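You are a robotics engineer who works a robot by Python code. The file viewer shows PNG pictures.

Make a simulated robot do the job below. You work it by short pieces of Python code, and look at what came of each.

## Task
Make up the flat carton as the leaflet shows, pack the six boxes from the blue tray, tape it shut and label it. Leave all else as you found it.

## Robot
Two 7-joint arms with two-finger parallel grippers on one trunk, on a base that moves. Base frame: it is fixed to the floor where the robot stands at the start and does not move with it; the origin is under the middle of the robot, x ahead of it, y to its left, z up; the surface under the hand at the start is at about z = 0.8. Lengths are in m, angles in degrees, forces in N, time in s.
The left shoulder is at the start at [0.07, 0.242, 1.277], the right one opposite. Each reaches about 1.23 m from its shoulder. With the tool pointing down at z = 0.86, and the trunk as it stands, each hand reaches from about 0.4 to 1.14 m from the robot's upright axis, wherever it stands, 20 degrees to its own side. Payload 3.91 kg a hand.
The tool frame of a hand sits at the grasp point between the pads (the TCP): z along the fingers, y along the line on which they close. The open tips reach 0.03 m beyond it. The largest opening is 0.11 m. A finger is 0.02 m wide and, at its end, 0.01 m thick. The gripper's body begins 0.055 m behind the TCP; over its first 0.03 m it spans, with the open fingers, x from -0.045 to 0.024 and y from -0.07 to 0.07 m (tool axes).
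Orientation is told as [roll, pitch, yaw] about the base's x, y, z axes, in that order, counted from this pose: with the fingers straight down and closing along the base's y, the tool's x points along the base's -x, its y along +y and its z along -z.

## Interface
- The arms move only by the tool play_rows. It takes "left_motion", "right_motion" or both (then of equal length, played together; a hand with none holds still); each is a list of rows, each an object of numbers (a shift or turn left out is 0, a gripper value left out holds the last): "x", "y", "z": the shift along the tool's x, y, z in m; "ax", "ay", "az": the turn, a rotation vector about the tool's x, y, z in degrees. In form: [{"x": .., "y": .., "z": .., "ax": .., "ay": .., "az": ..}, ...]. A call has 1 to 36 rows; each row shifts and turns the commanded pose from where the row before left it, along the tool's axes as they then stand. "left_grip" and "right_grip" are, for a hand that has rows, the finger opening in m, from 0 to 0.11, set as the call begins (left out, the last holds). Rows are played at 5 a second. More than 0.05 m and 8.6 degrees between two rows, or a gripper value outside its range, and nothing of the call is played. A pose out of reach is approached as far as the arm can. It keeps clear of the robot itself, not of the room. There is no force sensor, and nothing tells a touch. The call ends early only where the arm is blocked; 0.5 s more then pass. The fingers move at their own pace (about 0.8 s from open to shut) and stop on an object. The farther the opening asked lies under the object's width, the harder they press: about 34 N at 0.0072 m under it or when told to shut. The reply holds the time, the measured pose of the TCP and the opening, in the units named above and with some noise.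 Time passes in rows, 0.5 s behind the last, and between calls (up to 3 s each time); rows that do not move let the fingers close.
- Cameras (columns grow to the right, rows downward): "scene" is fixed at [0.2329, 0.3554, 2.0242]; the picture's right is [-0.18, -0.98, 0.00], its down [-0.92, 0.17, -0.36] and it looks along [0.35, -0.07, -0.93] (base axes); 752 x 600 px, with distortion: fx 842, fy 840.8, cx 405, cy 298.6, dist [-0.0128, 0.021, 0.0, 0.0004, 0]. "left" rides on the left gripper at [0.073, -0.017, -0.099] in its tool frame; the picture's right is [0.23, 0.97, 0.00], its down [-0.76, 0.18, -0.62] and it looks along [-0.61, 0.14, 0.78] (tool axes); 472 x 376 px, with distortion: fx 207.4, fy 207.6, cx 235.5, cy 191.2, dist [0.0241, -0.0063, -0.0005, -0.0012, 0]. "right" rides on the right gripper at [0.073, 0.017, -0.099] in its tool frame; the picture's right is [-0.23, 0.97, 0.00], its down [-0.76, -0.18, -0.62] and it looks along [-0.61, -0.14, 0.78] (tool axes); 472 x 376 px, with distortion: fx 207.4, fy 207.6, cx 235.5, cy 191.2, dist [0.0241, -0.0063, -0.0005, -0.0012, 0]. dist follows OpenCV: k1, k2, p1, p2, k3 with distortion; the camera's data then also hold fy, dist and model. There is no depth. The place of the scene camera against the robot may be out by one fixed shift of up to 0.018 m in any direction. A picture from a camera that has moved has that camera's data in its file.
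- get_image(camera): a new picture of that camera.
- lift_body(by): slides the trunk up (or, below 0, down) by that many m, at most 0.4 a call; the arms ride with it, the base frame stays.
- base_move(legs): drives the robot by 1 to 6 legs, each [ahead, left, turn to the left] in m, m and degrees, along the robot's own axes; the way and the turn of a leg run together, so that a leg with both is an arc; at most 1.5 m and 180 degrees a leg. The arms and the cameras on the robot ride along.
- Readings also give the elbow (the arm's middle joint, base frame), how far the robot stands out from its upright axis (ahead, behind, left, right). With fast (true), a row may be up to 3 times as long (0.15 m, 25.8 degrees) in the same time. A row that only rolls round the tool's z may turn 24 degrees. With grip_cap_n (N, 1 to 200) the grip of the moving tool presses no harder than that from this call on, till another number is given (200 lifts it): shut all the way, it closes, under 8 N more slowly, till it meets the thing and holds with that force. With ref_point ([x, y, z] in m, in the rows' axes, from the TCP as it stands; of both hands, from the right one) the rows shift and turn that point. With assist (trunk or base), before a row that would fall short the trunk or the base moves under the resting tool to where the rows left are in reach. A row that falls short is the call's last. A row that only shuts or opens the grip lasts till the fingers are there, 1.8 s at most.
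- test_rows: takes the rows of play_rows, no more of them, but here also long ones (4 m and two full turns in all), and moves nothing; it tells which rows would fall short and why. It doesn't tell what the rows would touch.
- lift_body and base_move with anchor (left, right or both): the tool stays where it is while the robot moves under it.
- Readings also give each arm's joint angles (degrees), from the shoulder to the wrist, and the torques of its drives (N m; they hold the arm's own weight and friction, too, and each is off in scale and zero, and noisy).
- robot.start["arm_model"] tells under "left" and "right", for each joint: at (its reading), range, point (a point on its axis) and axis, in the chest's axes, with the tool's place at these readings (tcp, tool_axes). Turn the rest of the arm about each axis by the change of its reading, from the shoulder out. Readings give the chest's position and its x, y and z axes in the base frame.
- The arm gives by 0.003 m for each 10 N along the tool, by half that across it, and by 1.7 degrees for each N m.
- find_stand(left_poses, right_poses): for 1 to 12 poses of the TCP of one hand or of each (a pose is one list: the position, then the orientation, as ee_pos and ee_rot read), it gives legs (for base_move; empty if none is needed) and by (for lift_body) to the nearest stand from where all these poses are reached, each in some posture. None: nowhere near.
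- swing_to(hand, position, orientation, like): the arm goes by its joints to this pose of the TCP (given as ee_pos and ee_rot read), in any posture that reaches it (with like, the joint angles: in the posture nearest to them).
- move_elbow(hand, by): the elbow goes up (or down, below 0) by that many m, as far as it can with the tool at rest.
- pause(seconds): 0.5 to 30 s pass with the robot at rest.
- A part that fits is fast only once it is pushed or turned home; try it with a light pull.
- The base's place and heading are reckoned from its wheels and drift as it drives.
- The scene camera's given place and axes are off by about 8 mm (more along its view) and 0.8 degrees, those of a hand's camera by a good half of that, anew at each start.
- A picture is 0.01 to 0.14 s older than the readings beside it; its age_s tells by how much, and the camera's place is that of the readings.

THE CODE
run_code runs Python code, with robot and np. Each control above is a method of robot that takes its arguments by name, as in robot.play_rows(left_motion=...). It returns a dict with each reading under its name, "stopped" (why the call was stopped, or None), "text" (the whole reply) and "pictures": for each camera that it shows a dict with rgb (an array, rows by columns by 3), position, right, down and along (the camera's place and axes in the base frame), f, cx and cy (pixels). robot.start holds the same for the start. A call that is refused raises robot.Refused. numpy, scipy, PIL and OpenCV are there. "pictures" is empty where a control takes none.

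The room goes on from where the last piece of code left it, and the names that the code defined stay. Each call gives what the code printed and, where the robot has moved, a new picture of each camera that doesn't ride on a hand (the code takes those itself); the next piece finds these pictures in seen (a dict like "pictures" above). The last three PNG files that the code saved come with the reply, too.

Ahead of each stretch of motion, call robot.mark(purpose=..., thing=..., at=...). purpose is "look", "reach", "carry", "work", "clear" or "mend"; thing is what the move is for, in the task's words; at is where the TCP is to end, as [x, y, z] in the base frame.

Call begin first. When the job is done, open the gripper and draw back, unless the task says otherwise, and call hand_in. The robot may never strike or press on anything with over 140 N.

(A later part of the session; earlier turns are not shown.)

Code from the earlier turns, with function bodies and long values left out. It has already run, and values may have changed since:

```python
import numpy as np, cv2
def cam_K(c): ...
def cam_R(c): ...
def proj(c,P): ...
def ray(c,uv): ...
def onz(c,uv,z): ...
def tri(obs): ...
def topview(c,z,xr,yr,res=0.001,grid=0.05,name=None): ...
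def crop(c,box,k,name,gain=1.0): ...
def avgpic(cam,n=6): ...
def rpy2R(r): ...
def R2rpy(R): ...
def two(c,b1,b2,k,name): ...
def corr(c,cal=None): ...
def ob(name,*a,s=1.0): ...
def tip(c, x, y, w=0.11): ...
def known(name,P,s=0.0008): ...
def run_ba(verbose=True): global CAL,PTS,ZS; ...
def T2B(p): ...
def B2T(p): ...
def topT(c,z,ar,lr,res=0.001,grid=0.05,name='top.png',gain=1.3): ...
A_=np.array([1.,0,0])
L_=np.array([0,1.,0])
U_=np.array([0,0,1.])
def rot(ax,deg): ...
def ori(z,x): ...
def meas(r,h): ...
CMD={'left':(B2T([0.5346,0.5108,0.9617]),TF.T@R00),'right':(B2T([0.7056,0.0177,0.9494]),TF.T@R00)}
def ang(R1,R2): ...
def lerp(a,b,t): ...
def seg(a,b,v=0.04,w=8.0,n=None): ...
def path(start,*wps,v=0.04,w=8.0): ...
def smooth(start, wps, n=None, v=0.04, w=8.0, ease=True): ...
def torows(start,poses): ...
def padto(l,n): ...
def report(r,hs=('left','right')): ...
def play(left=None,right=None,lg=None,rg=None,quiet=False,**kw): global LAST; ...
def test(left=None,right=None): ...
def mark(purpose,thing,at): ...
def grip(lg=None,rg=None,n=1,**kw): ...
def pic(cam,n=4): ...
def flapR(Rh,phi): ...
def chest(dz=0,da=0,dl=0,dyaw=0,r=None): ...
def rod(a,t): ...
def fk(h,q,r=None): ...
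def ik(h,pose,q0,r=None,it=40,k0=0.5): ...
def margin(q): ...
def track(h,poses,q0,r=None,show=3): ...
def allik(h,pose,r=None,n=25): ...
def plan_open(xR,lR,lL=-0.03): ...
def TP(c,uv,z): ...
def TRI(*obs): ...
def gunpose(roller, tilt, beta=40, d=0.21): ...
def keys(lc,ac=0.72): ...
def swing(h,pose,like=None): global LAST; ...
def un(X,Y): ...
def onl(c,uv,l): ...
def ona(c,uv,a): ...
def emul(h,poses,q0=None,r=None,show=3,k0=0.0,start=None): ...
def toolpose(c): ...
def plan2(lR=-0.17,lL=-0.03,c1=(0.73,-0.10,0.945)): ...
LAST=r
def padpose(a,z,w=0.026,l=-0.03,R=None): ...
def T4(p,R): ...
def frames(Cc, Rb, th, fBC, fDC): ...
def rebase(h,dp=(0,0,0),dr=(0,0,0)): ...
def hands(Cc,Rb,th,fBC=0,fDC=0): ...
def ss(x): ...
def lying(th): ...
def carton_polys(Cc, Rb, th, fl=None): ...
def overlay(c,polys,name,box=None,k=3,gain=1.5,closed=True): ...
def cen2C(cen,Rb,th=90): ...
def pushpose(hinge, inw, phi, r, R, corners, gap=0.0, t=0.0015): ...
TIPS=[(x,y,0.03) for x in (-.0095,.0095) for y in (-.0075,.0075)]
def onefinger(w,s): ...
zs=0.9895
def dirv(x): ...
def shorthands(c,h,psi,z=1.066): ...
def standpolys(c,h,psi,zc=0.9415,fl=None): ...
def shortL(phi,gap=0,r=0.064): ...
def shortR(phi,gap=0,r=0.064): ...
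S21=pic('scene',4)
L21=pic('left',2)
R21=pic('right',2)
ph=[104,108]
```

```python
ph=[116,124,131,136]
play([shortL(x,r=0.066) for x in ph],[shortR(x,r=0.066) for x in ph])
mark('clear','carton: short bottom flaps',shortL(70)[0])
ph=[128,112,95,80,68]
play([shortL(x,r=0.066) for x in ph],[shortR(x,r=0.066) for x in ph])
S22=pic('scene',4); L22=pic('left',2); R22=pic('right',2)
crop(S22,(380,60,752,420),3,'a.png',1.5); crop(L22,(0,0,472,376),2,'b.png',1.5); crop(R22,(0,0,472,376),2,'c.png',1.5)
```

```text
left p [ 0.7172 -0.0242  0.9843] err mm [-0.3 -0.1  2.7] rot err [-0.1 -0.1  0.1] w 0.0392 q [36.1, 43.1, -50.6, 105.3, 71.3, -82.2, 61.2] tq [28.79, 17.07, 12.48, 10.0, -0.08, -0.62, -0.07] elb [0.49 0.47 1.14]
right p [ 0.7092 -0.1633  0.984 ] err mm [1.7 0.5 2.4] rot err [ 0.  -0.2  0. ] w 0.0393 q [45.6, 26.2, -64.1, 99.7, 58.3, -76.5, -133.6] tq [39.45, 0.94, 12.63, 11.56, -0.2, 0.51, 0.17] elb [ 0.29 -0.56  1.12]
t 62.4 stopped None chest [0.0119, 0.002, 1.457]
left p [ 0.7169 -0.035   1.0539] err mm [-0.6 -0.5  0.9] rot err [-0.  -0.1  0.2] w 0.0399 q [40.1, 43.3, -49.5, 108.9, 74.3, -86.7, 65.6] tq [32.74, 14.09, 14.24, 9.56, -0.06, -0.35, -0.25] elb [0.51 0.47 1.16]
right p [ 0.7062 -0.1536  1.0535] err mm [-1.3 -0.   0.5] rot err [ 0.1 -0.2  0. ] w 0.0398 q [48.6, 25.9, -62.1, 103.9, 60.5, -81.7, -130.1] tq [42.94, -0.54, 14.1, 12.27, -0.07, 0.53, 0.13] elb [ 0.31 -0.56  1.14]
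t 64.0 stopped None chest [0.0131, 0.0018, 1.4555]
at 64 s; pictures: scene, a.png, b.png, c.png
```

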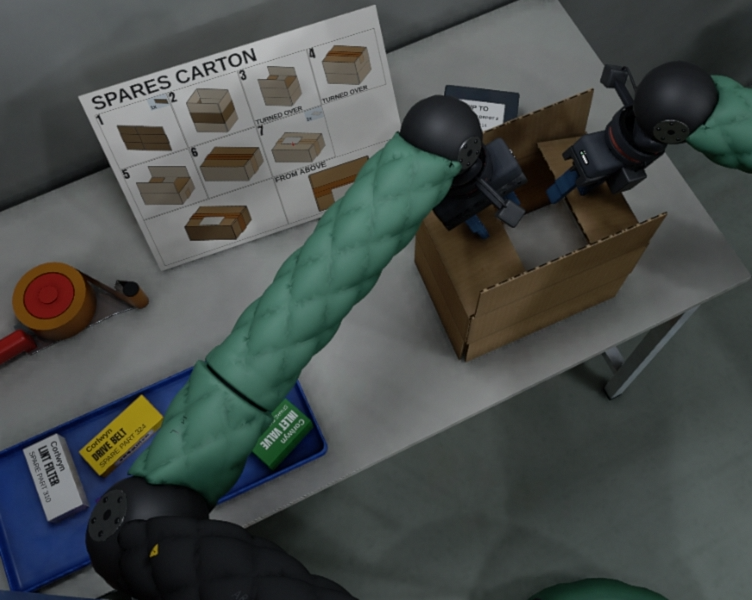

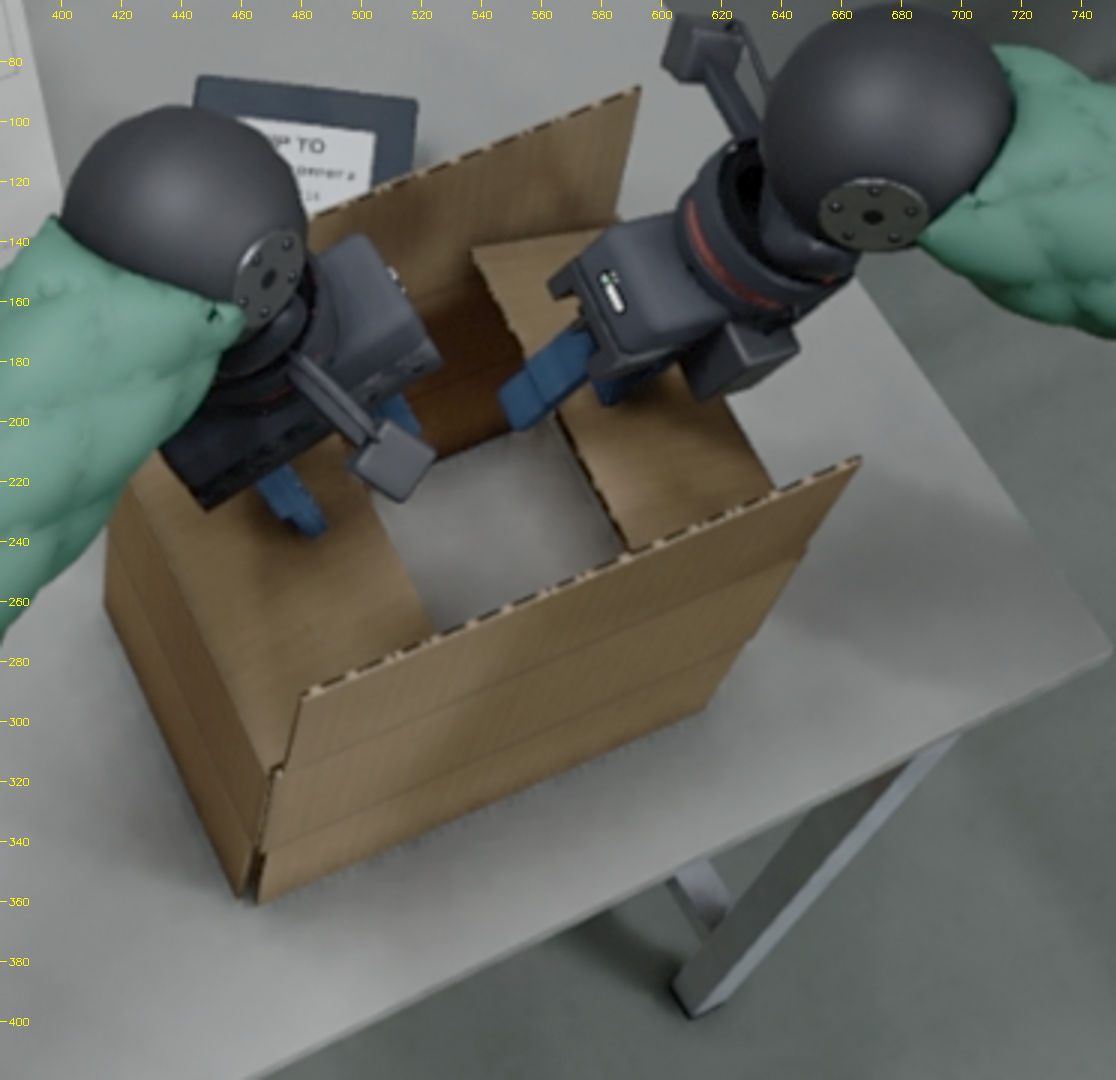

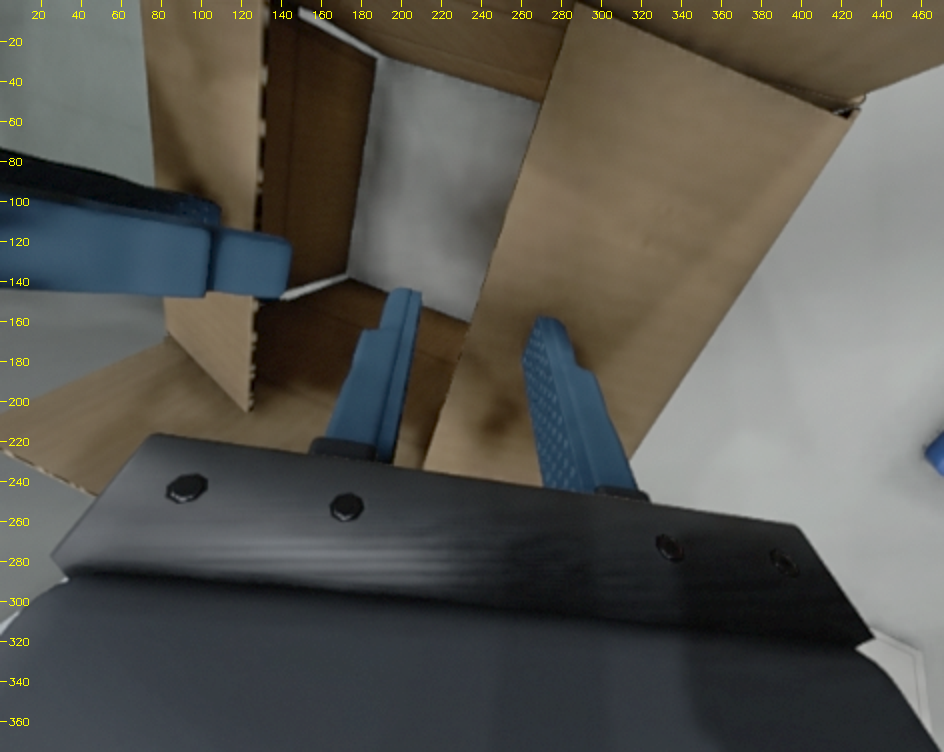

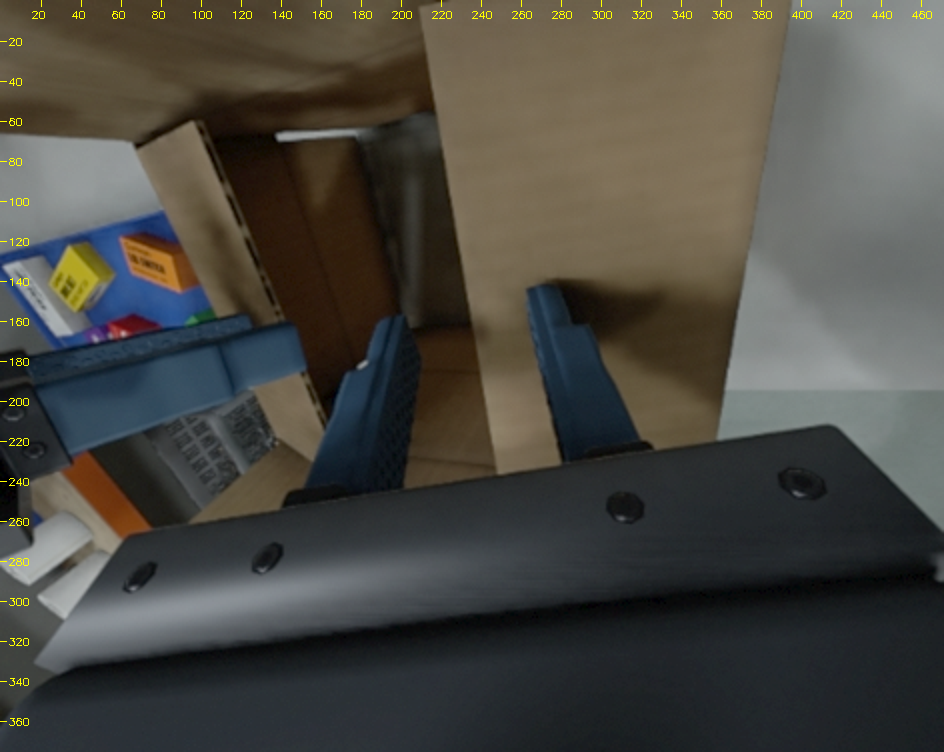

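```python
P,res=TRI((S22,(536.5,143)),(L22,(123.5,205))); print('DC free far',P.round(4),res,np.degrees(np.arctan2(P[1]+0.2297,P[2]-0.9893)))
P=ona(R22,[(97,59)],0.7925)[0]; print('AB',P.round(4),np.degrees(np.arctan2(0.029-P[1],P[2]-0.9893)))
P=ona(L22,[(211.5,233)],0.785)[0]; print('AB',P.round(4))
crop(L22,(40,60,330,240),4,'b.png',1.5); crop(R22,(40,40,330,240),4,'c.png',1.5)
```

```text
DC free far [ 0.7964 -0.149   1.0168] [array([1.1, 0.4]), array([0.9, 1.3])] 71.18259917445967
AB [ 0.7925 -0.0609  1.0246] 68.54280853872227
AB [ 0.785  -0.054   1.0184]
at 64 s; pictures: b.png, c.png
```

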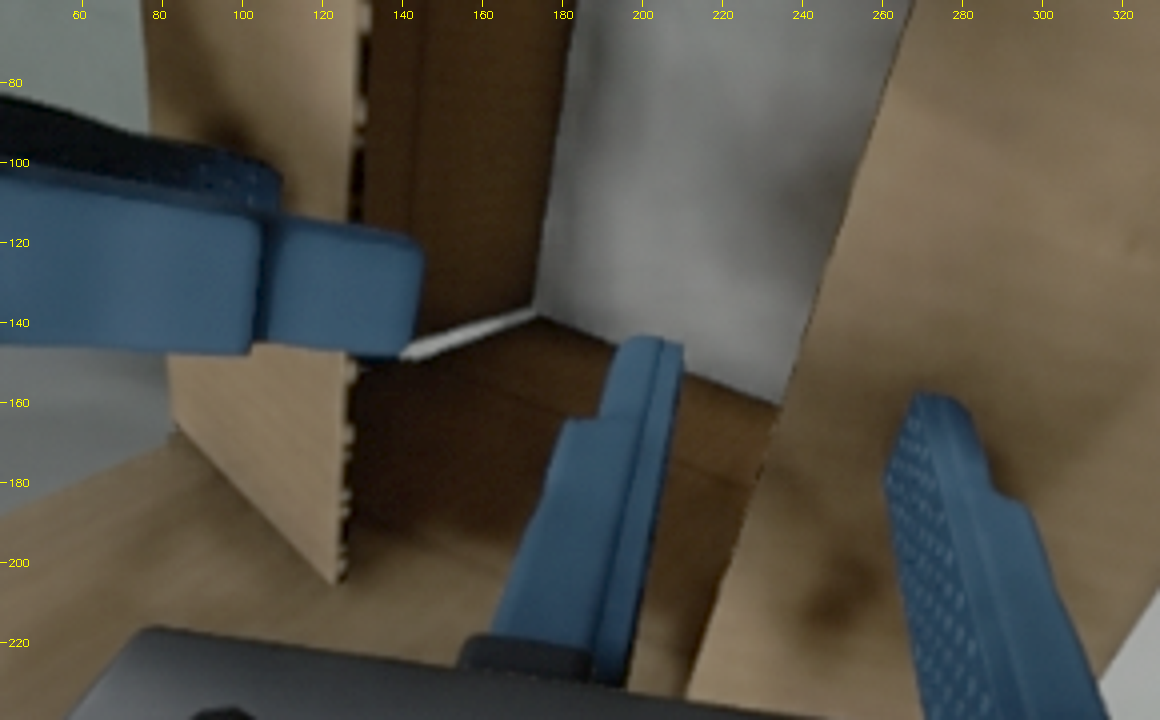

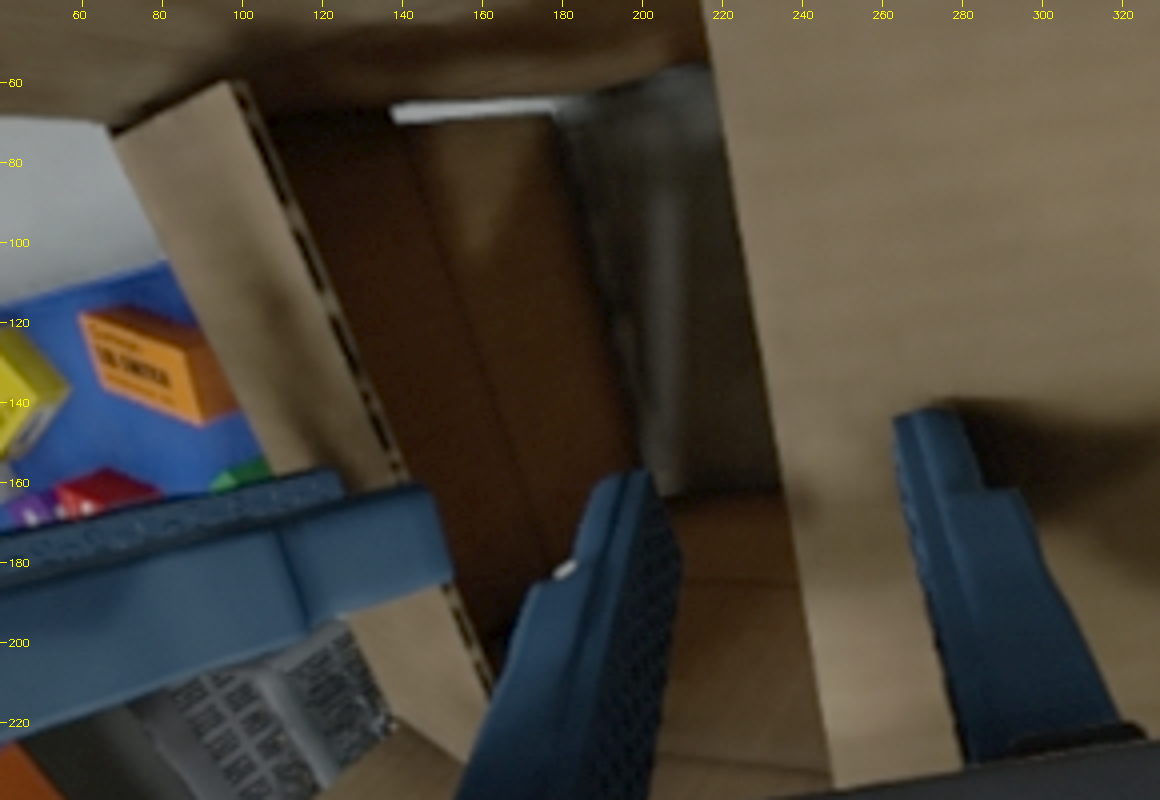

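```python
from scipy.spatial import cKDTree
def boxpts(lo,hi,st=0.007):
    g=[np.linspace(a,b,max(2,int(np.ceil((b-a)/st))+1)) for a,b in zip(lo,hi)]
    P=np.array(np.meshgrid(*g,indexing='ij')).reshape(3,-1).T
    on=np.zeros(len(P),bool)
    for i in range(3): on|=np.isclose(P[:,i],lo[i])|np.isclose(P[:,i],hi[i])
    return P[on]
def sph(c,r,n=300):
    i=np.arange(n)+0.5; ph=np.arccos(1-2*i/n); th=np.pi*(1+5**.5)*i
    return np.array(c)+r*np.c_[np.cos(th)*np.sin(ph),np.sin(th)*np.sin(ph),np.cos(ph)]
def handparts(h,w):
    cy=-0.019 if h=='left' else 0.019; yb=max(0.06,w/2+0.017); D={}
    D['fing']=np.vstack([boxpts((-.01,min(s*w/2,s*(w/2+t)),z0),(.01,max(s*w/2,s*(w/2+t)),z1),0.005) for s in (1,-1) for t,z0,z1 in ((0.0085,0.003,0.03),(0.014,-0.02,0.003),(0.017,-0.055,-0.02))])
    D['body']=np.vstack([boxpts((-.026,-yb,-.11),(.026,yb,-.055)),boxpts((-.047,-.022,-.11),(-.026,.022,-.065))])
    D['wrist']=np.vstack([sph((0,0,-.125),0.042),sph((0,0,-.19),0.053,500)])
    D['cam']=np.vstack([sph((.081,cy,-.109),0.021,120),np.linspace((.08,cy,-.118),(.03,0,-.14),10)])
    return D
def handcloud(h,pose,w): return {k:v@pose[1].T+pose[0] for k,v in handparts(h,w).items()}
def polypts(polys,st=0.005):
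    out=[]
    for P in polys:
        P=np.array(P); n=int(np.linalg.norm(P[1]-P[0])/st)+2; m=int(np.linalg.norm(P[3]-P[0])/st)+2
        u,v=np.meshgrid(np.linspace(0,1,n),np.linspace(0,1,m)); out.append(P[0]+u.reshape(-1,1)*(P[1]-P[0])+v.reshape(-1,1)*(P[3]-P[0]))
    return np.vstack(out)
def mind(Da,Db):
    res=[]
    for kb,b in Db.items():
        t=cKDTree(b)
        for ka,a in Da.items(): res.append((round(float(t.query(a)[0].min())*1000),ka,kb))
    return sorted(res)
PN=['BC','BCup','BClo','DC','DCup','DClo','AD','ADup','ADlo','AB','ABup','ABlo']
def cartcloud(c,h,fl=None,zc=0.9415,skip=()):
    return {n:polypts([P]) for n,P in zip(PN,standpolys(c,h,h+90,zc,fl)) if n not in skip and not n.endswith('lo')}
CC=np.array([0.709,-0.094,0]); CH=-2.0
def loc(pose): Q=rot(U_,CH); return (CC+Q@pose[0],Q@pose[1])
def tiltL(t,pa=0.1): return ori([-pa,-np.sin(np.radians(t)),-np.cos(np.radians(t))],-A_)
def tiltR(t,pa=0.0): return ori([pa,np.sin(np.radians(t)),-np.cos(np.radians(t))],A_)
def sL(phi,gap=0): return loc(pushpose([0.035,0.1315,zs],-L_,phi,0.045,tiltL(45),TIPS,gap))
def sR(phi,t,w,r=0.070,gap=0,a=-0.025): return loc(pushpose([a,-0.1315,zs],L_,phi,r,tiltR(t,0.1*t/20),onefinger(w,1),gap))
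Rhold=loc((np.array([-0.025,0,1.010]),tiltR(0)))
print(sL(66)[0],sR(66,20,0.04)[0],sR(97,0,0.11,0.073)[0],Rhold[0])
for nm,l,wl,r,wr,f in (('a',sL(66),0,sR(66,20,0.04),0.04,66),('b',sL(75),0,sR(70,20,0.11),0.11,72),('c',sL(97),0,sR(85,10,0.11),0.11,90),('d',sL(97),0,Rhold,0.11,97)):
    HLc,HRc=handcloud('left',l,wl),handcloud('right',r,wr); K=cartcloud(CC,CH,{'AB':(f,0),'DC':(f,0)},skip=('ABup','DCup'))
    print(nm,mind(HLc,HRc)[:2],mind(HLc,K)[:2],mind(HRc,K)[:2])
zl=0.9925
def farL(phi,gap=0,r=0.064,l=0.075): return loc(pushpose([0.0915,l,zl],-A_,phi,r,tiltL(45,0.15),TIPS,gap))
for f in (0,30,60,90):
    HLc,HRc=handcloud('left',farL(f),0),handcloud('right',Rhold,0.11); K=cartcloud(CC,CH,{'AB':(97,0),'DC':(97,0),'BC':(f,0)},skip=('ABup','DCup'))
    print(f,mind(HLc,HRc)[:2],mind(HLc,K)[:3],mind(HRc,K)[:2])
```

```text
[0.75092518 0.0181658  1.03354299] [ 0.67905063 -0.14976043  1.05651473] [ 0.68400443 -0.09343667  1.01251572] [ 0.68401523 -0.09312751  1.01      ]
a [(116, 'fing', 'fing'), (135, 'body', 'body')] [(16, 'body', 'BCup'), (33, 'fing', 'AB')] [(25, 'body', 'ADup'), (49, 'fing', 'ADup')]
b [(70, 'fing', 'fing'), (78, 'body', 'fing')] [(11, 'body', 'BCup'), (29, 'fing', 'AB')] [(32, 'body', 'ADup'), (49, 'fing', 'ADup')]
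c [(50, 'fing', 'fing'), (58, 'body', 'body')] [(7, 'body', 'BCup'), (20, 'fing', 'AB')] [(20, 'body', 'ADup'), (52, 'fing', 'ADup')]
d [(37, 'body', 'body'), (43, 'fing', 'fing')] [(7, 'body', 'BCup'), (20, 'fing', 'AB')] [(20, 'body', 'ADup'), (30, 'cam', 'BCup')]
0 [(90, 'fing', 'cam'), (92, 'fing', 'body')] [(1, 'fing', 'BCup'), (32, 'body', 'BCup'), (59, 'fing', 'BC')] [(20, 'body', 'ADup'), (30, 'cam', 'BCup')]
30 [(59, 'fing', 'body'), (70, 'body', 'body')] [(2, 'fing', 'BCup'), (41, 'body', 'BCup'), (56, 'fing', 'BC')] [(20, 'body', 'ADup'), (29, 'cam', 'BCup')]
60 [(36, 'fing', 'body'), (39, 'body', 'body')] [(1, 'fing', 'BCup'), (50, 'body', 'BCup'), (53, 'fing', 'BC')] [(20, 'body', 'ADup'), (29, 'fing', 'BCup')]
90 [(26, 'body', 'body'), (33, 'fing', 'fing')] [(3, 'fing', 'BCup'), (34, 'fing', 'AB'), (48, 'body', 'AB')] [(17, 'fing', 'BCup'), (20, 'body', 'ADup')]
at 64 s; pictures: none, as the robot has not moved
```

```python
def sL(phi,gap=0): return loc(pushpose([0.025,0.1315,zs],-L_,phi,0.046,tiltL(45,0.05),TIPS,gap))
mark('work','carton: hold both short bottom flaps down',Rhold[0])
pl=seg(CMD['left'],sL(66,0.002),n=5)+[sL(74),sL(82)]
pr=seg(CMD['right'],sR(66,20,0.04,gap=0.002),n=5)+[sR(70,20,0.04),sR(74,20,0.04)]
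play(pl,pr,0.0,None)
a0=sR(74,20,0.04); a1=sR(74,20,0.11,0.068)
pr=[lerp(a0,a1,0.35),lerp(a0,a1,0.75),a1,sR(78,14,0.11,0.071),sR(85,7,0.11,0.073),sR(92,2,0.11,0.073),Rhold]
pl=[sL(84),sL(86),sL(89),sL(92),sL(95),sL(97),sL(97)]
play(pl,pr,None,0.11)
S23=pic('scene',4); L23=pic('left',2); R23=pic('right',2); pol=standpolys(CC,CH,CH+90,fl={'AB':(97,0),'DC':(97,0)})
overlay(S23,pol,'a.png',(380,60,752,420)); crop(L23,(0,0,472,376),2,'b.png',1.5); overlay(R23,pol,'c.png',k=2)
```

```text
left p [0.7391 0.0134 1.0224] err mm [-0.1  0.4 -1. ] rot err [-0.3  0.1  0.2] w 0.0 q [25.6, 48.7, -37.7, 107.2, 85.5, -62.8, 44.6] tq [25.1, 21.48, 12.13, 10.35, -0.18, -0.36, -0.06] elb [0.43 0.54 1.13]
right p [ 0.679  -0.1461  1.0486] err mm [-0.2 -0.   1.1] rot err [-0.1 -0.3  0. ] w 0.0398 q [47.8, 26.3, -62.7, 105.8, 62.0, -84.1, -127.1] tq [40.64, -0.24, 12.67, 11.97, 0.1, 0.56, 0.24] elb [ 0.3  -0.56  1.13]
t 65.7 stopped None chest [0.0127, 0.0025, 1.4569]
left p [0.7393 0.0117 1.0141] err mm [0.1 0.6 1.4] rot err [-0.3 -0.   0.2] w 0.0 q [25.4, 48.1, -38.1, 106.7, 84.9, -62.5, 44.5] tq [27.99, 21.09, 13.64, 10.78, 0.18, -0.16, -0.13] elb [0.43 0.53 1.13]
right p [ 0.6837 -0.0911  1.0106] err mm [-0.3  2.   0.6] rot err [-0.  -0.3 -0.5] w 0.1102 q [53.9, 17.0, -73.5, 98.5, 55.6, -98.1, -120.3] tq [44.77, -2.99, 13.76, 11.02, -0.38, 0.08, 0.12] elb [ 0.38 -0.5   1.16]
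t 67.6 stopped None chest [0.012, 0.0046, 1.4567]
at 68 s; pictures: scene, a.png, b.png, c.png
```

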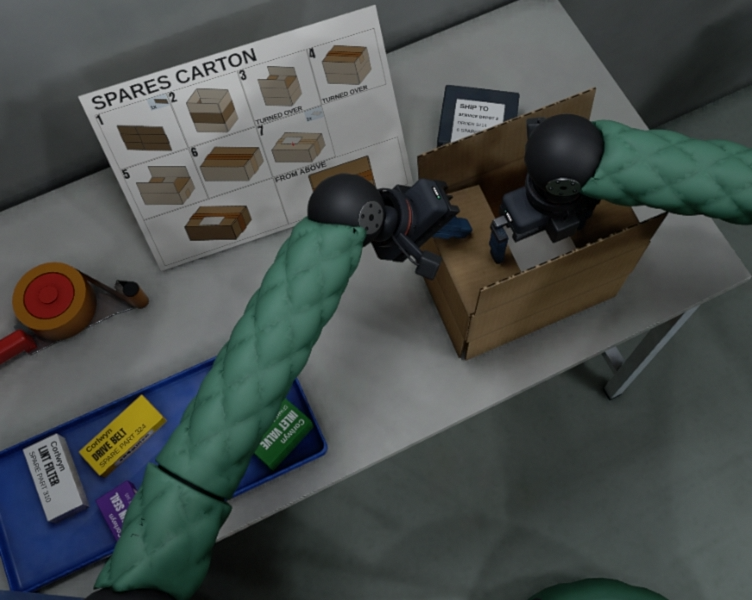

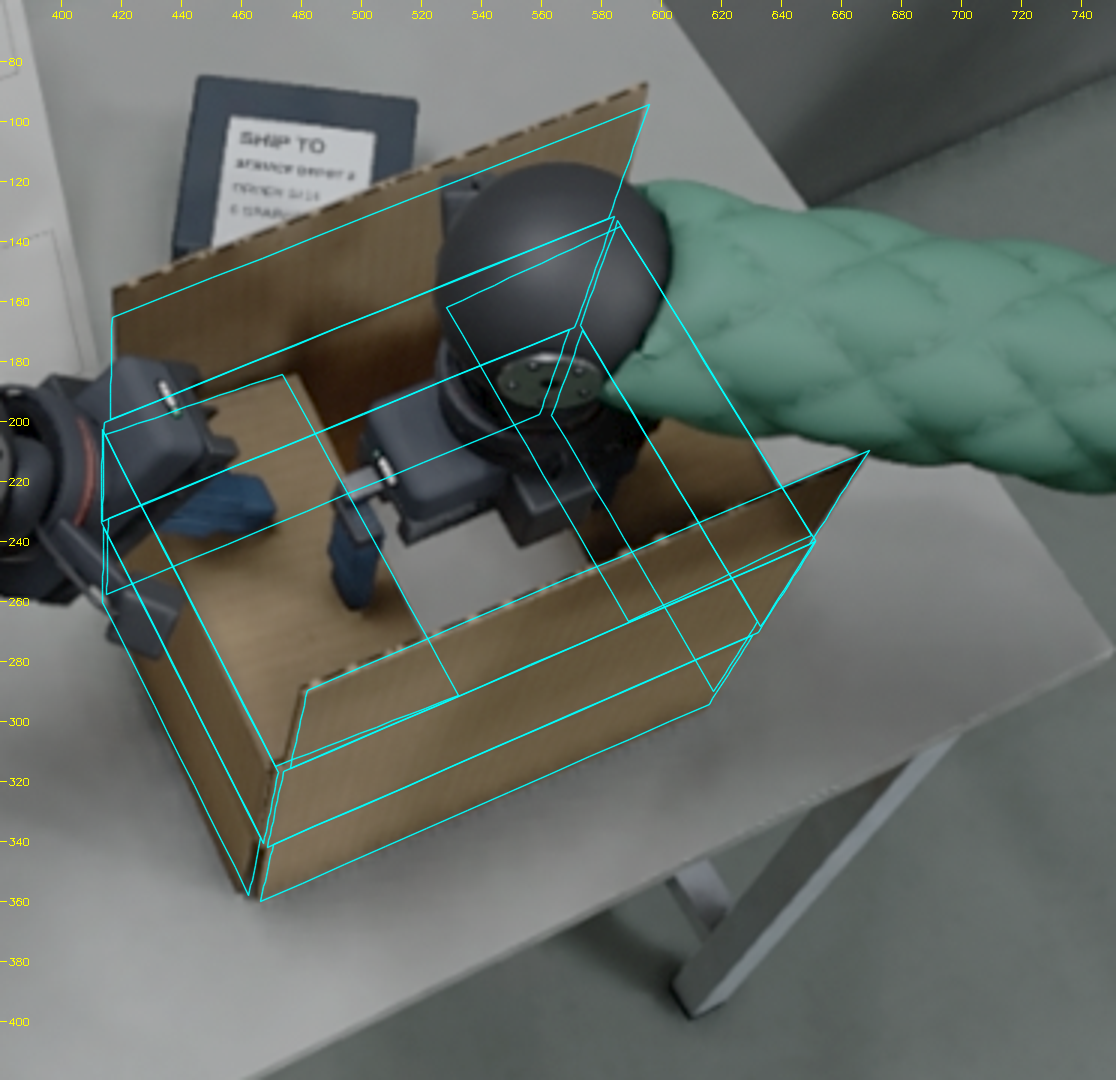

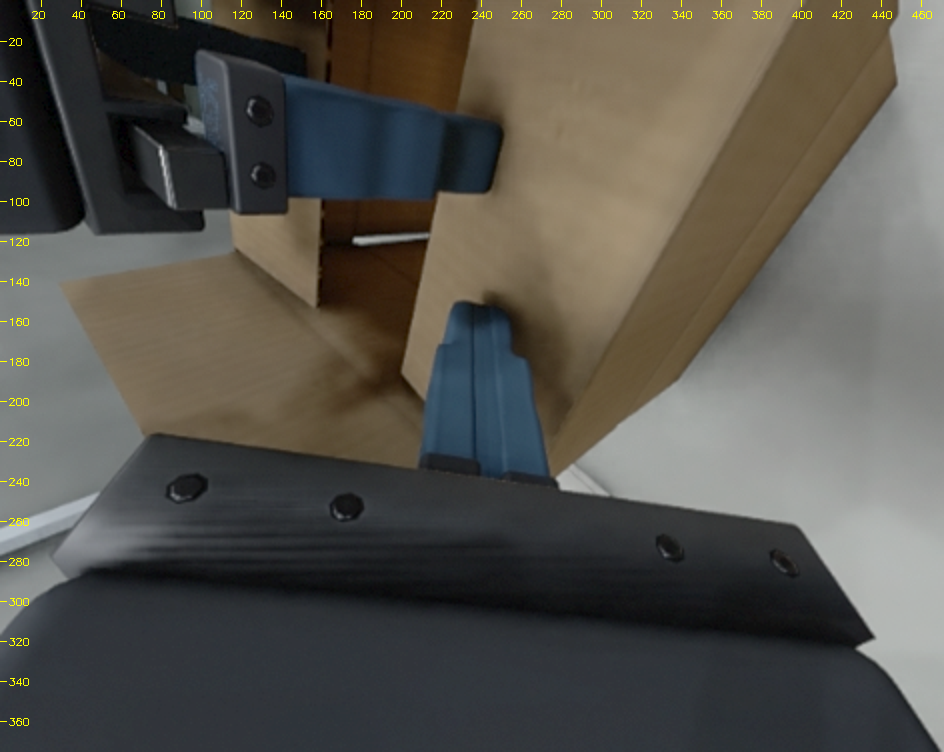

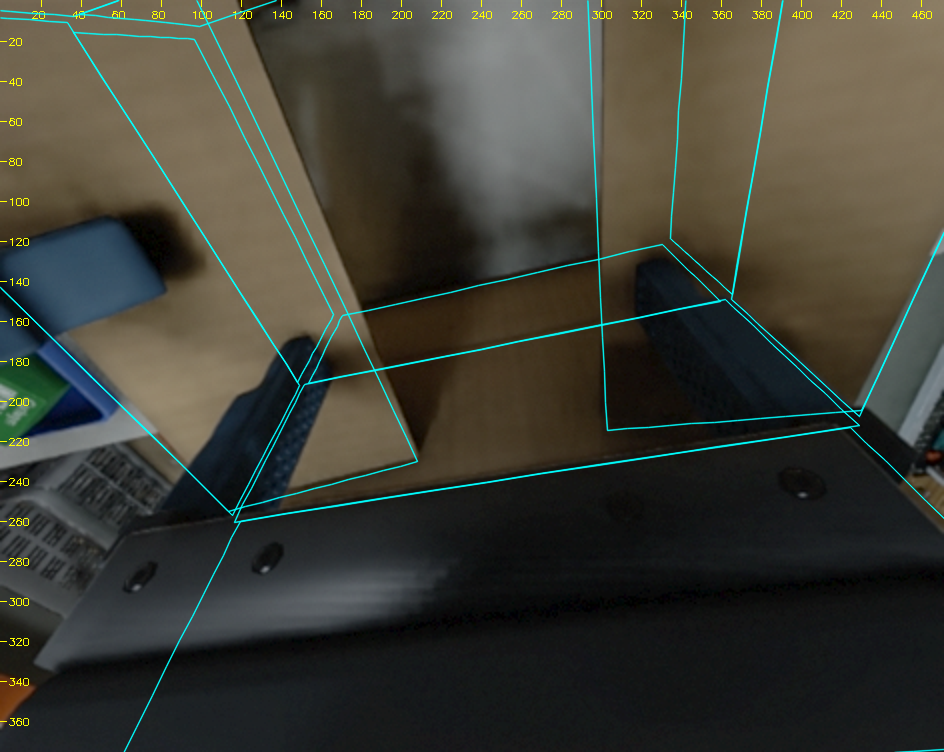

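```python
print('far flap top',TP(S23,[(417,156),(595,87.5)],1.082).round(4))
st0=farL(-7,0.008); p,R=CMD['left']
pl=smooth(CMD['left'],[(p+np.array([-0.003,0.003,0.07]),R),(np.array([0.76,0.012,1.135]),st0[1]),(st0[0]+np.array([0.003,0.005,0.056]),st0[1]),st0],v=0.04)
K=cartcloud(CC,CH,{'AB':(97,0),'DC':(97,0),'BC':(-7,0)},skip=('ABup','DCup','AB'))
HRc=handcloud('right',Rhold,0.11)
for q in pl: H=handcloud('left',q,0); print(mind(H,K)[0],mind(H,HRc)[0])
fl=[farL(x) for x in (-7,3,15,28,42,56,68,78,85)]
emul('left',pl+fl,show=0); test(pl+fl);
```

```text
far flap top [[ 0.8169  0.0233  1.082 ]
 [ 0.8054 -0.2288  1.082 ]]
(30, 'body', 'BCup') (31, 'fing', 'fing')
(48, 'body', 'BCup') (19, 'fing', 'body')
(61, 'fing', 'BCup') (22, 'fing', 'body')
(48, 'fing', 'BCup') (39, 'fing', 'body')
(25, 'fing', 'BCup') (72, 'fing', 'body')
(17, 'fing', 'BCup') (86, 'fing', 'cam')
(8, 'fing', 'BCup') (93, 'fing', 'cam')
(9, 'fing', 'BCup') (98, 'fing', 'cam')
max elbow l 0.54 min margin 35
every row is in reach
at 68 s; pictures: scene
```

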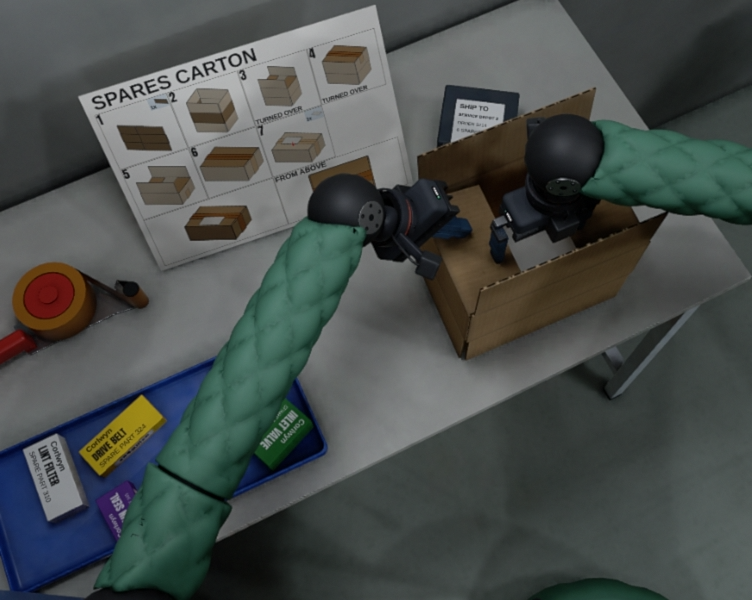

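```python
st0=farL(-7,0.012); p,R=CMD['left']
pl=smooth(CMD['left'],[(p+np.array([-0.003,0.008,0.07]),R),(np.array([0.76,0.014,1.135]),st0[1]),(st0[0]+np.array([0.005,0.005,0.056]),st0[1]),st0],v=0.04)
mark('reach','carton: far long bottom flap',st0[0])
play(pl,None,quiet=True)
mark('work','carton: fold the far long bottom flap',fl[-1][0])
play(fl,None); report(LAST,['right'])
S24=pic('scene',4); L24=pic('left',2); R24=pic('right',2); pol=standpolys(CC,CH,CH+90,fl={'AB':(97,0),'DC':(97,0),'BC':(85,0)})
overlay(S24,pol,'a.png',(380,60,752,420)); crop(L24,(0,0,472,376),2,'b.png',1.5); overlay(R24,pol,'c.png',k=2)
```

```text
left p [7.4540e-01 4.0000e-04 1.0277e+00] err mm [ 0.3 -0.4  1.7] rot err [-0.7  0.1  0.3] w 0.0 q [28.4, 46.4, -38.5, 103.9, 89.8, -67.9, 42.3] tq [25.09, 17.86, 10.12, 11.55, 0.27, -0.97, -0.06] elb [0.44 0.51 1.13]
t 71.9 stopped None chest [0.0122, 0.0041, 1.4573]
right p [ 0.6819 -0.0923  1.0109] err mm [-2.1  0.8  0.9] rot err [-0.1  0.  -0.4] w 0.1102 q [53.8, 17.0, -73.5, 98.4, 55.8, -98.2, -120.3] tq [43.49, -5.28, 14.4, 10.75, -0.52, 0.56, 0.36] elb [ 0.38 -0.49  1.15]
t 71.9 stopped None chest [0.0122, 0.0041, 1.4573]
at 72 s; pictures: scene, a.png, b.png, c.png
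```

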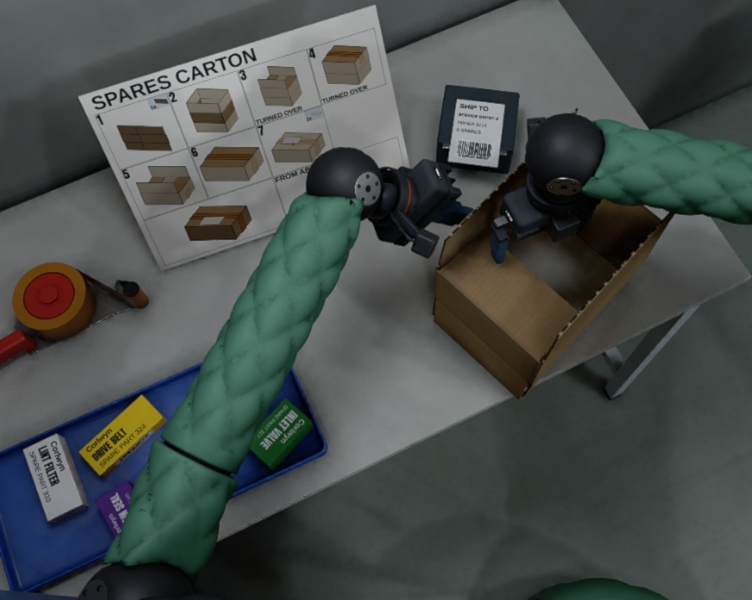

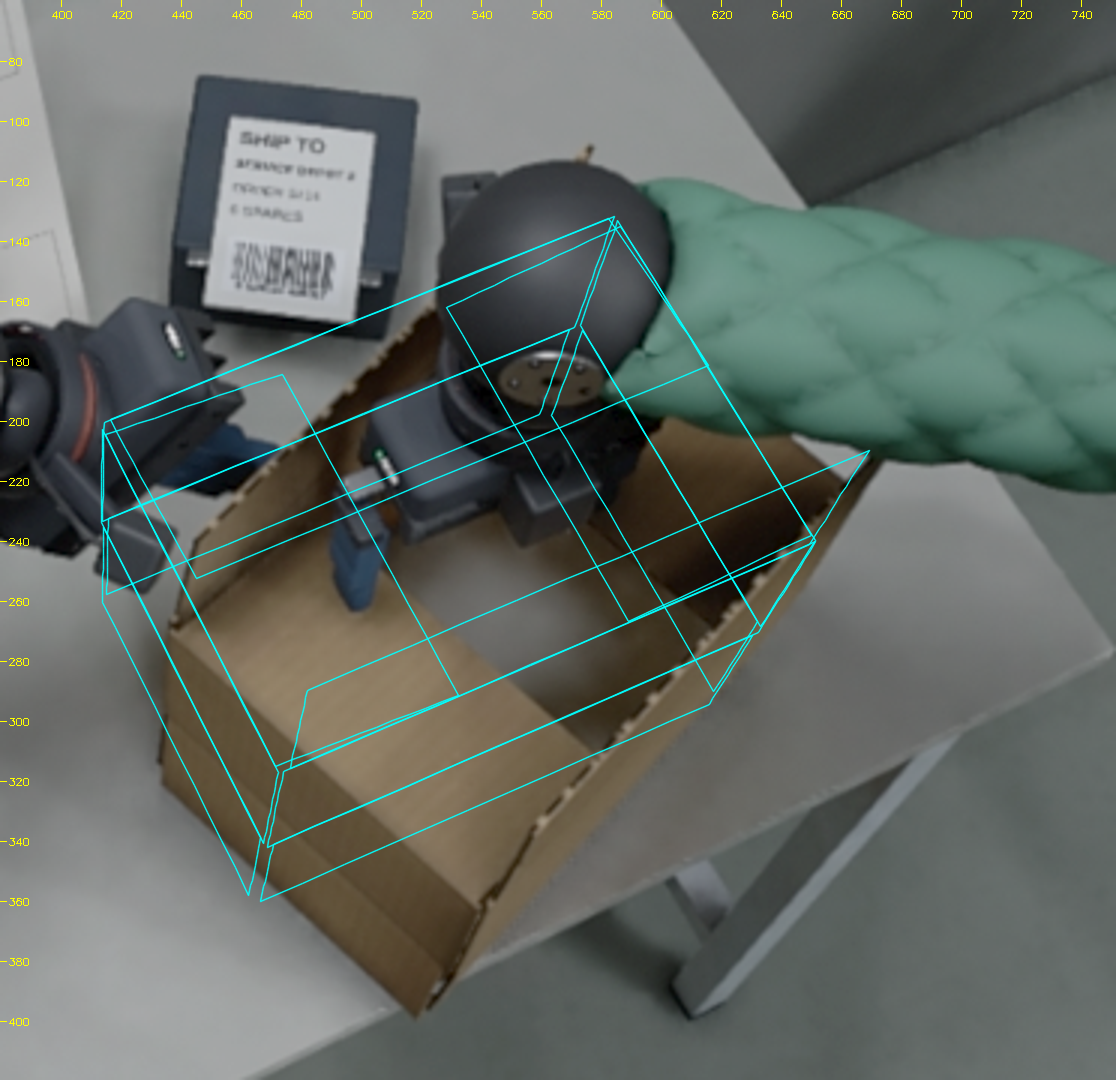

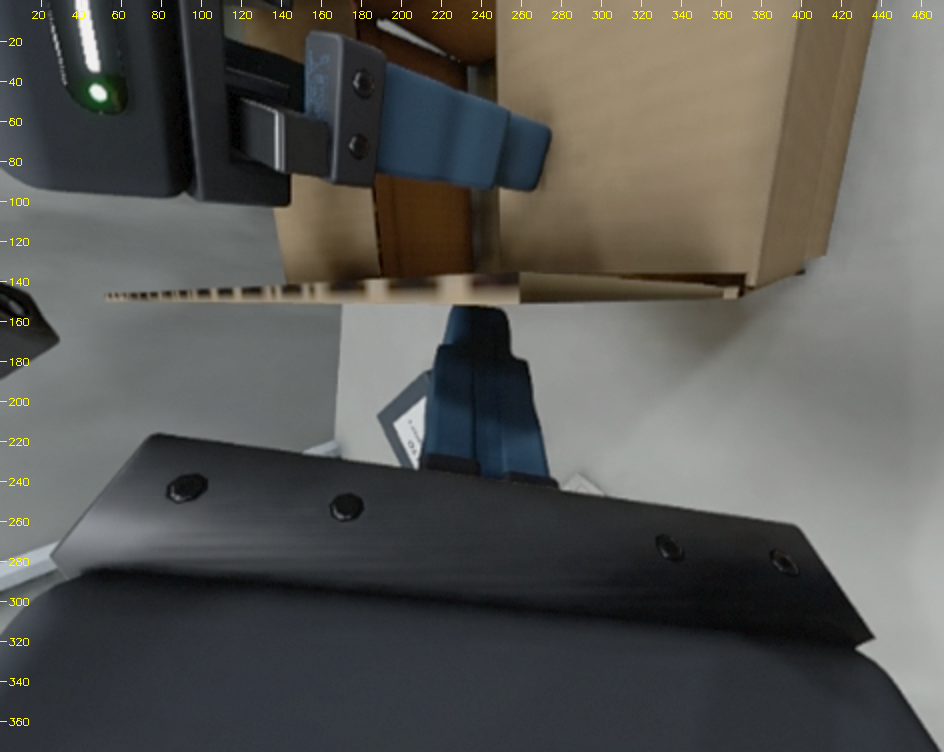

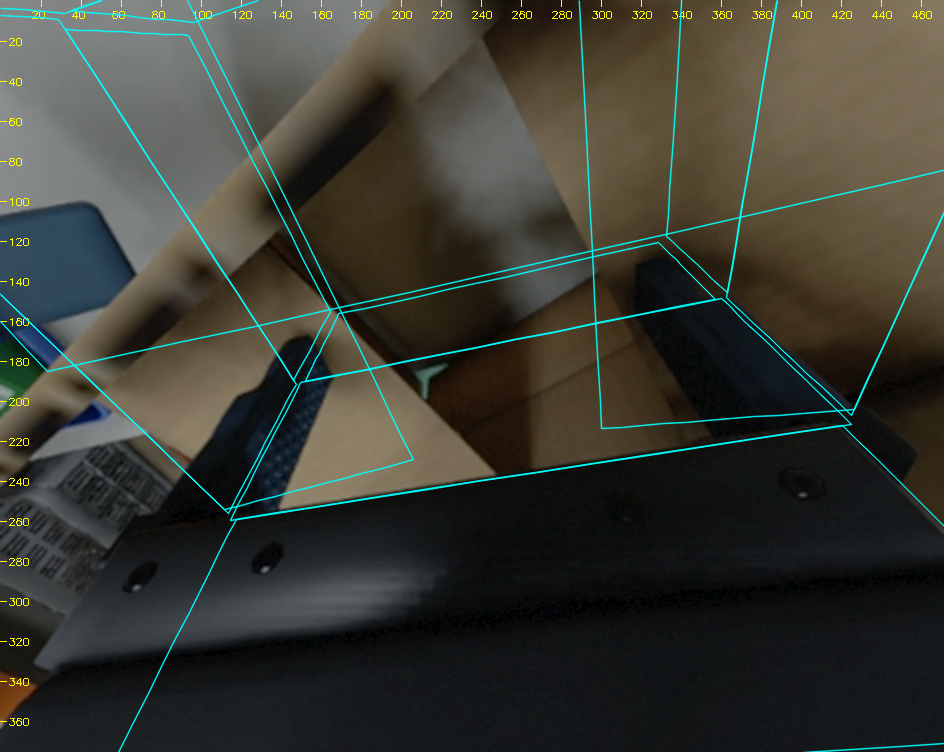

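```python
crop(S24,(420,150,620,410),4,'a.png',1.6); crop(L24,(200,100,440,180),5,'b.png',1.6)
print('floor AB',TP(S24,[(518,398),(433.5,321)],0.8035).round(4))
print('crease',TP(S24,[(540,362),(436.5,270)],0.991).round(4))
print('B crease',TRI((S24,(436.5,270)),(L24,(375,142.5))))
print('far flap TL',TRI((S24,(440.5,252)),(L24,(259,143))),'TR',TRI((S24,(577,108.5)),(L24,(52,148))))
print(TP(L24,[(259,143)],1.081).round(4),TP(L24,[(375,142.5),(401,2)],0.991).round(4))
print('near flap',TP(S24,[(541,361),(673,213)],1.082).round(4))
```

```text
floor AB [[ 0.5364 -0.0036  0.8035]
 [ 0.6973  0.0523  0.8035]]
crease [[ 0.5325 -0.0067  0.991 ]
 [ 0.7012  0.052   0.991 ]]
B crease (array([0.70197849, 0.04984112, 0.98763354]), [array([ 1.1, -0.2]), array([2.4, 1.8])])
far flap TL (array([0.68447061, 0.06084009, 1.10379564]), [array([-1.2, -5. ]), array([  83.3, -115. ])]) TR (array([ 0.78674715, -0.19241605,  1.08086686]), [array([1. , 1.1]), array([-0.2,  1.9])])
[[0.6974 0.0429 1.081 ]] [[0.7012 0.0489 0.991 ]
 [0.6478 0.0326 0.991 ]]
near flap [[ 0.515   0.0173  1.082 ]
 [ 0.607  -0.2197  1.082 ]]
at 72 s; pictures: a.png, b.png
```

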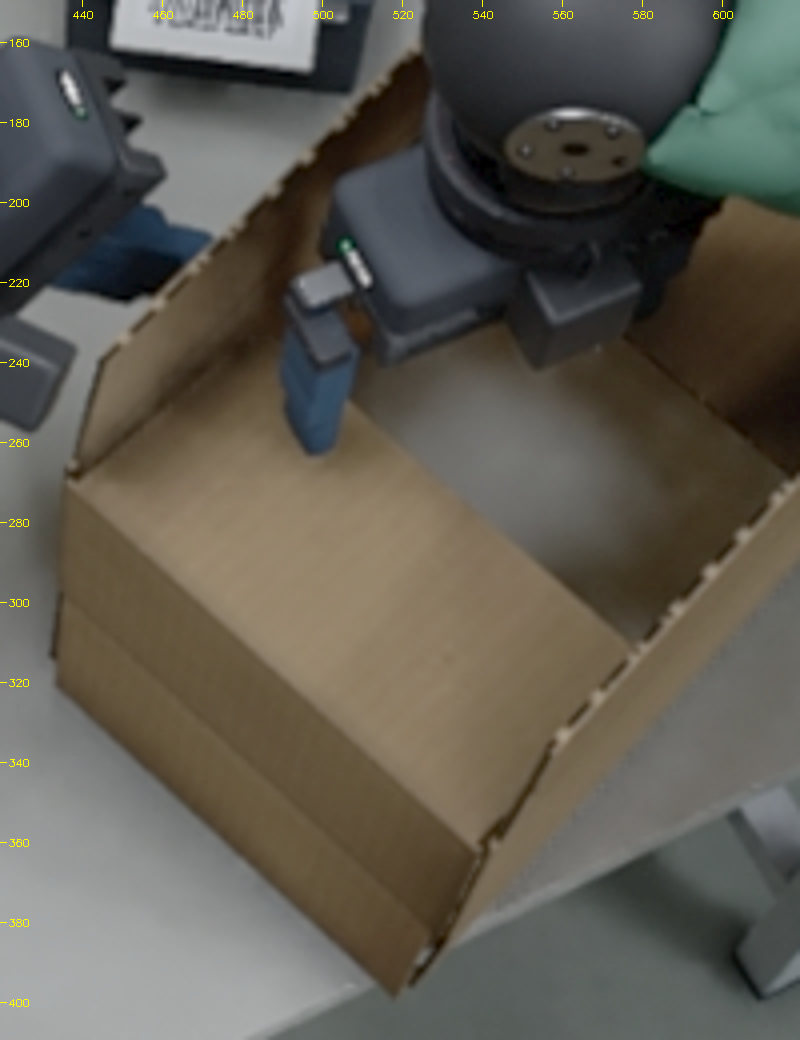

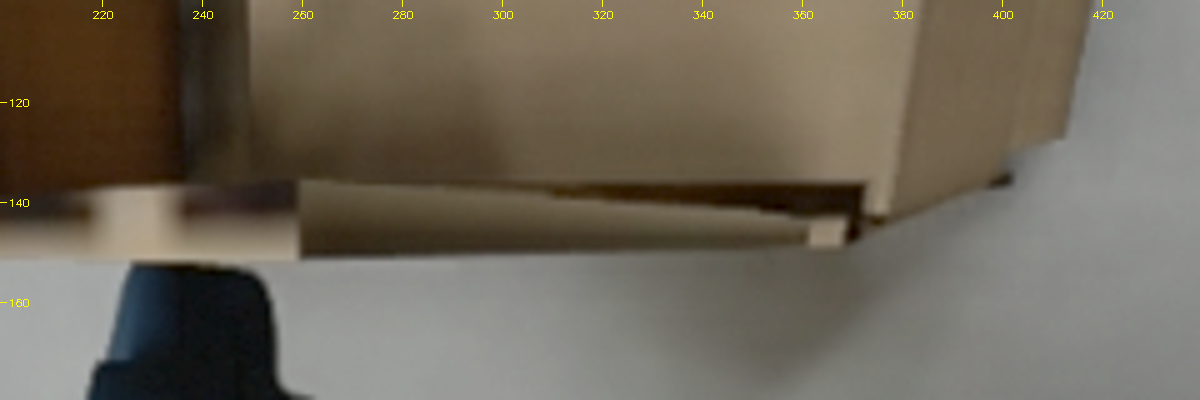

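```python
CC=np.array([0.6628,-0.1067,0]); CH=20.5
def pinchL(phi,tilt=60,dl=-0.022,r=0.068,back=0.0,zc=None):
    t=np.radians(tilt); R=ori([0,-np.sin(t),-np.cos(t)],U_); Q=rot(L_,-phi)
    p=np.array([0,0.127+dl,r])-back*R[:,2]
    return loc((np.array([0.0915,0,zc or zl])+Q@p,Q@R))
print(rot(L_,-30)@U_)
p,R=CMD['left']; pre=pinchL(-3,back=0.072); g=pinchL(-3)
aL=rot(U_,CH)@A_; uL=rot(U_,CH)@L_
pl=smooth(CMD['left'],[(p+aL*0.012+uL*0.03+U_*0.03,lerp(CMD['left'],pre,0.15)[1]),(pre[0]+aL*0.02,lerp(CMD['left'],pre,0.85)[1]),pre],v=0.03,w=8.2)
K=cartcloud(CC,CH,{'AB':(97,0),'DC':(97,0),'BC':(-3,0)}); HRc=handcloud('right',meas(LAST,'right'),0.11)
for q in pl+seg(pre,g,n=3): H=handcloud('left',q,0.026); print(mind(H,K)[0],mind(H,HRc)[0])
emul('left',pl+seg(pre,g,n=3),show=4); test(pl+seg(pre,g,n=3));
```

```text
[-0.5        0.         0.8660254]
(1, 'fing', 'BCup') (31, 'fing', 'body')
(7, 'fing', 'BCup') (32, 'fing', 'body')
(10, 'fing', 'BCup') (34, 'fing', 'body')
(7, 'fing', 'BCup') (37, 'fing', 'body')
(3, 'fing', 'BCup') (42, 'fing', 'body')
(2, 'fing', 'BCup') (47, 'fing', 'body')
(1, 'fing', 'BCup') (52, 'fing', 'body')
(2, 'fing', 'BCup') (58, 'fing', 'body')
(2, 'fing', 'BCup') (64, 'fing', 'body')
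(3, 'fing', 'BCup') (69, 'fing', 'body')
(6, 'fing', 'BCup') (73, 'fing', 'body')
(11, 'fing', 'BCup') (76, 'fing', 'body')
(13, 'fing', 'BCup') (75, 'fing', 'body')
(16, 'fing', 'BCup') (70, 'fing', 'body')
(18, 'fing', 'BCup') (68, 'fing', 'body')
(13, 'fing', 'BCup') (48, 'fing', 'body')
(13, 'fing', 'BCup') (29, 'fing', 'body')
(13, 'fing', 'BCup') (14, 'fing', 'body')
0 [ 28.  47. -38. 103.  92. -68.  45.] err 0.000 m 41 elb [0.44 0.52 1.13]
4 [ 22.  52. -32. 107.  98. -60.  71.] err 0.000 m 37 elb [0.41 0.56 1.14]
8 [ 15.  56. -28. 112.  99. -49. 100.] err 0.000 m 32 elb [0.37 0.6  1.16]
12 [ 11.  61. -27. 119.  90. -37. 138.] err 0.000 m 25 elb [0.35 0.64 1.2 ]
16 [ 13.  56. -31. 119.  75. -36. 159.] err 0.000 m 13 elb [0.36 0.6  1.16]
17 [ 14.  53. -32. 117.  73. -37. 160.] err 0.000 m 12 elb [0.37 0.58 1.14]
max elbow l 0.64 min margin 12
every row is in reach
at 72 s; pictures: scene
```

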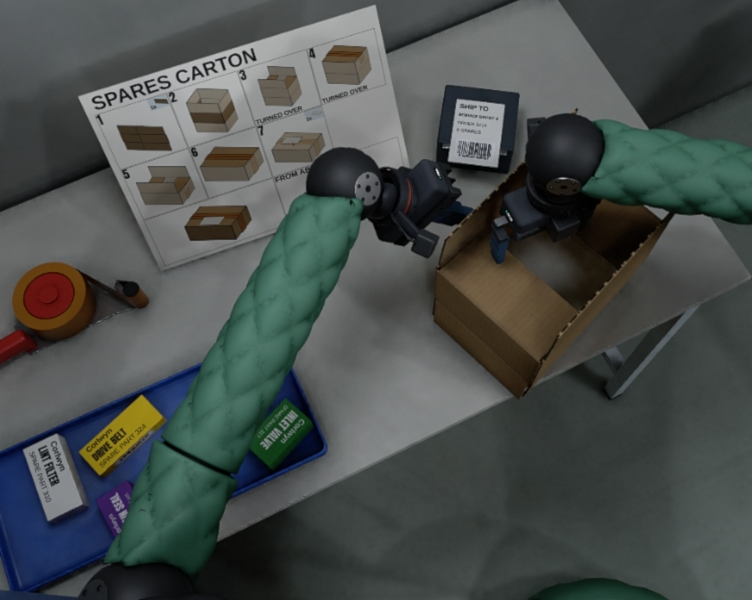

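```python
pl=smooth(CMD['left'],[(p+aL*0.026+uL*0.015+U_*0.015,lerp(CMD['left'],pre,0.08)[1]),(pre[0]+aL*0.032,lerp(CMD['left'],pre,0.8)[1]),pre],v=0.03,w=8.2)
print([mind(handcloud('left',q,0.026),K)[0][0] for q in pl])
mark('mend','carton: pinch the far long flap',g[0])
play(pl,None,0.026)
S25=pic('scene',4); L25=pic('left',2); pol=standpolys(CC,CH,CH+90,fl={'AB':(97,0),'DC':(97,0),'BC':(-3,0)})
overlay(S25,pol,'a.png',(380,60,752,420)); overlay(L25,pol,'b.png',k=2)
```

```text
[9, 23, 24, 20, 16, 13, 11, 9, 7, 9, 14, 15, 13, 15, 18]
left p [0.6946 0.0838 1.0986] err mm [-0.4 -0.2  2.2] rot err [-0.3  0.1 -0. ] w 0.0259 q [9.5, 63.0, -27.9, 123.3, 79.4, -33.2, 159.2] tq [18.12, 30.1, 13.71, 9.98, -0.43, 0.21, -0.17] elb [0.34 0.65 1.2 ]
t 75.3 stopped None chest [0.0117, 0.0039, 1.4563]
at 75 s; pictures: scene, a.png, b.png
```

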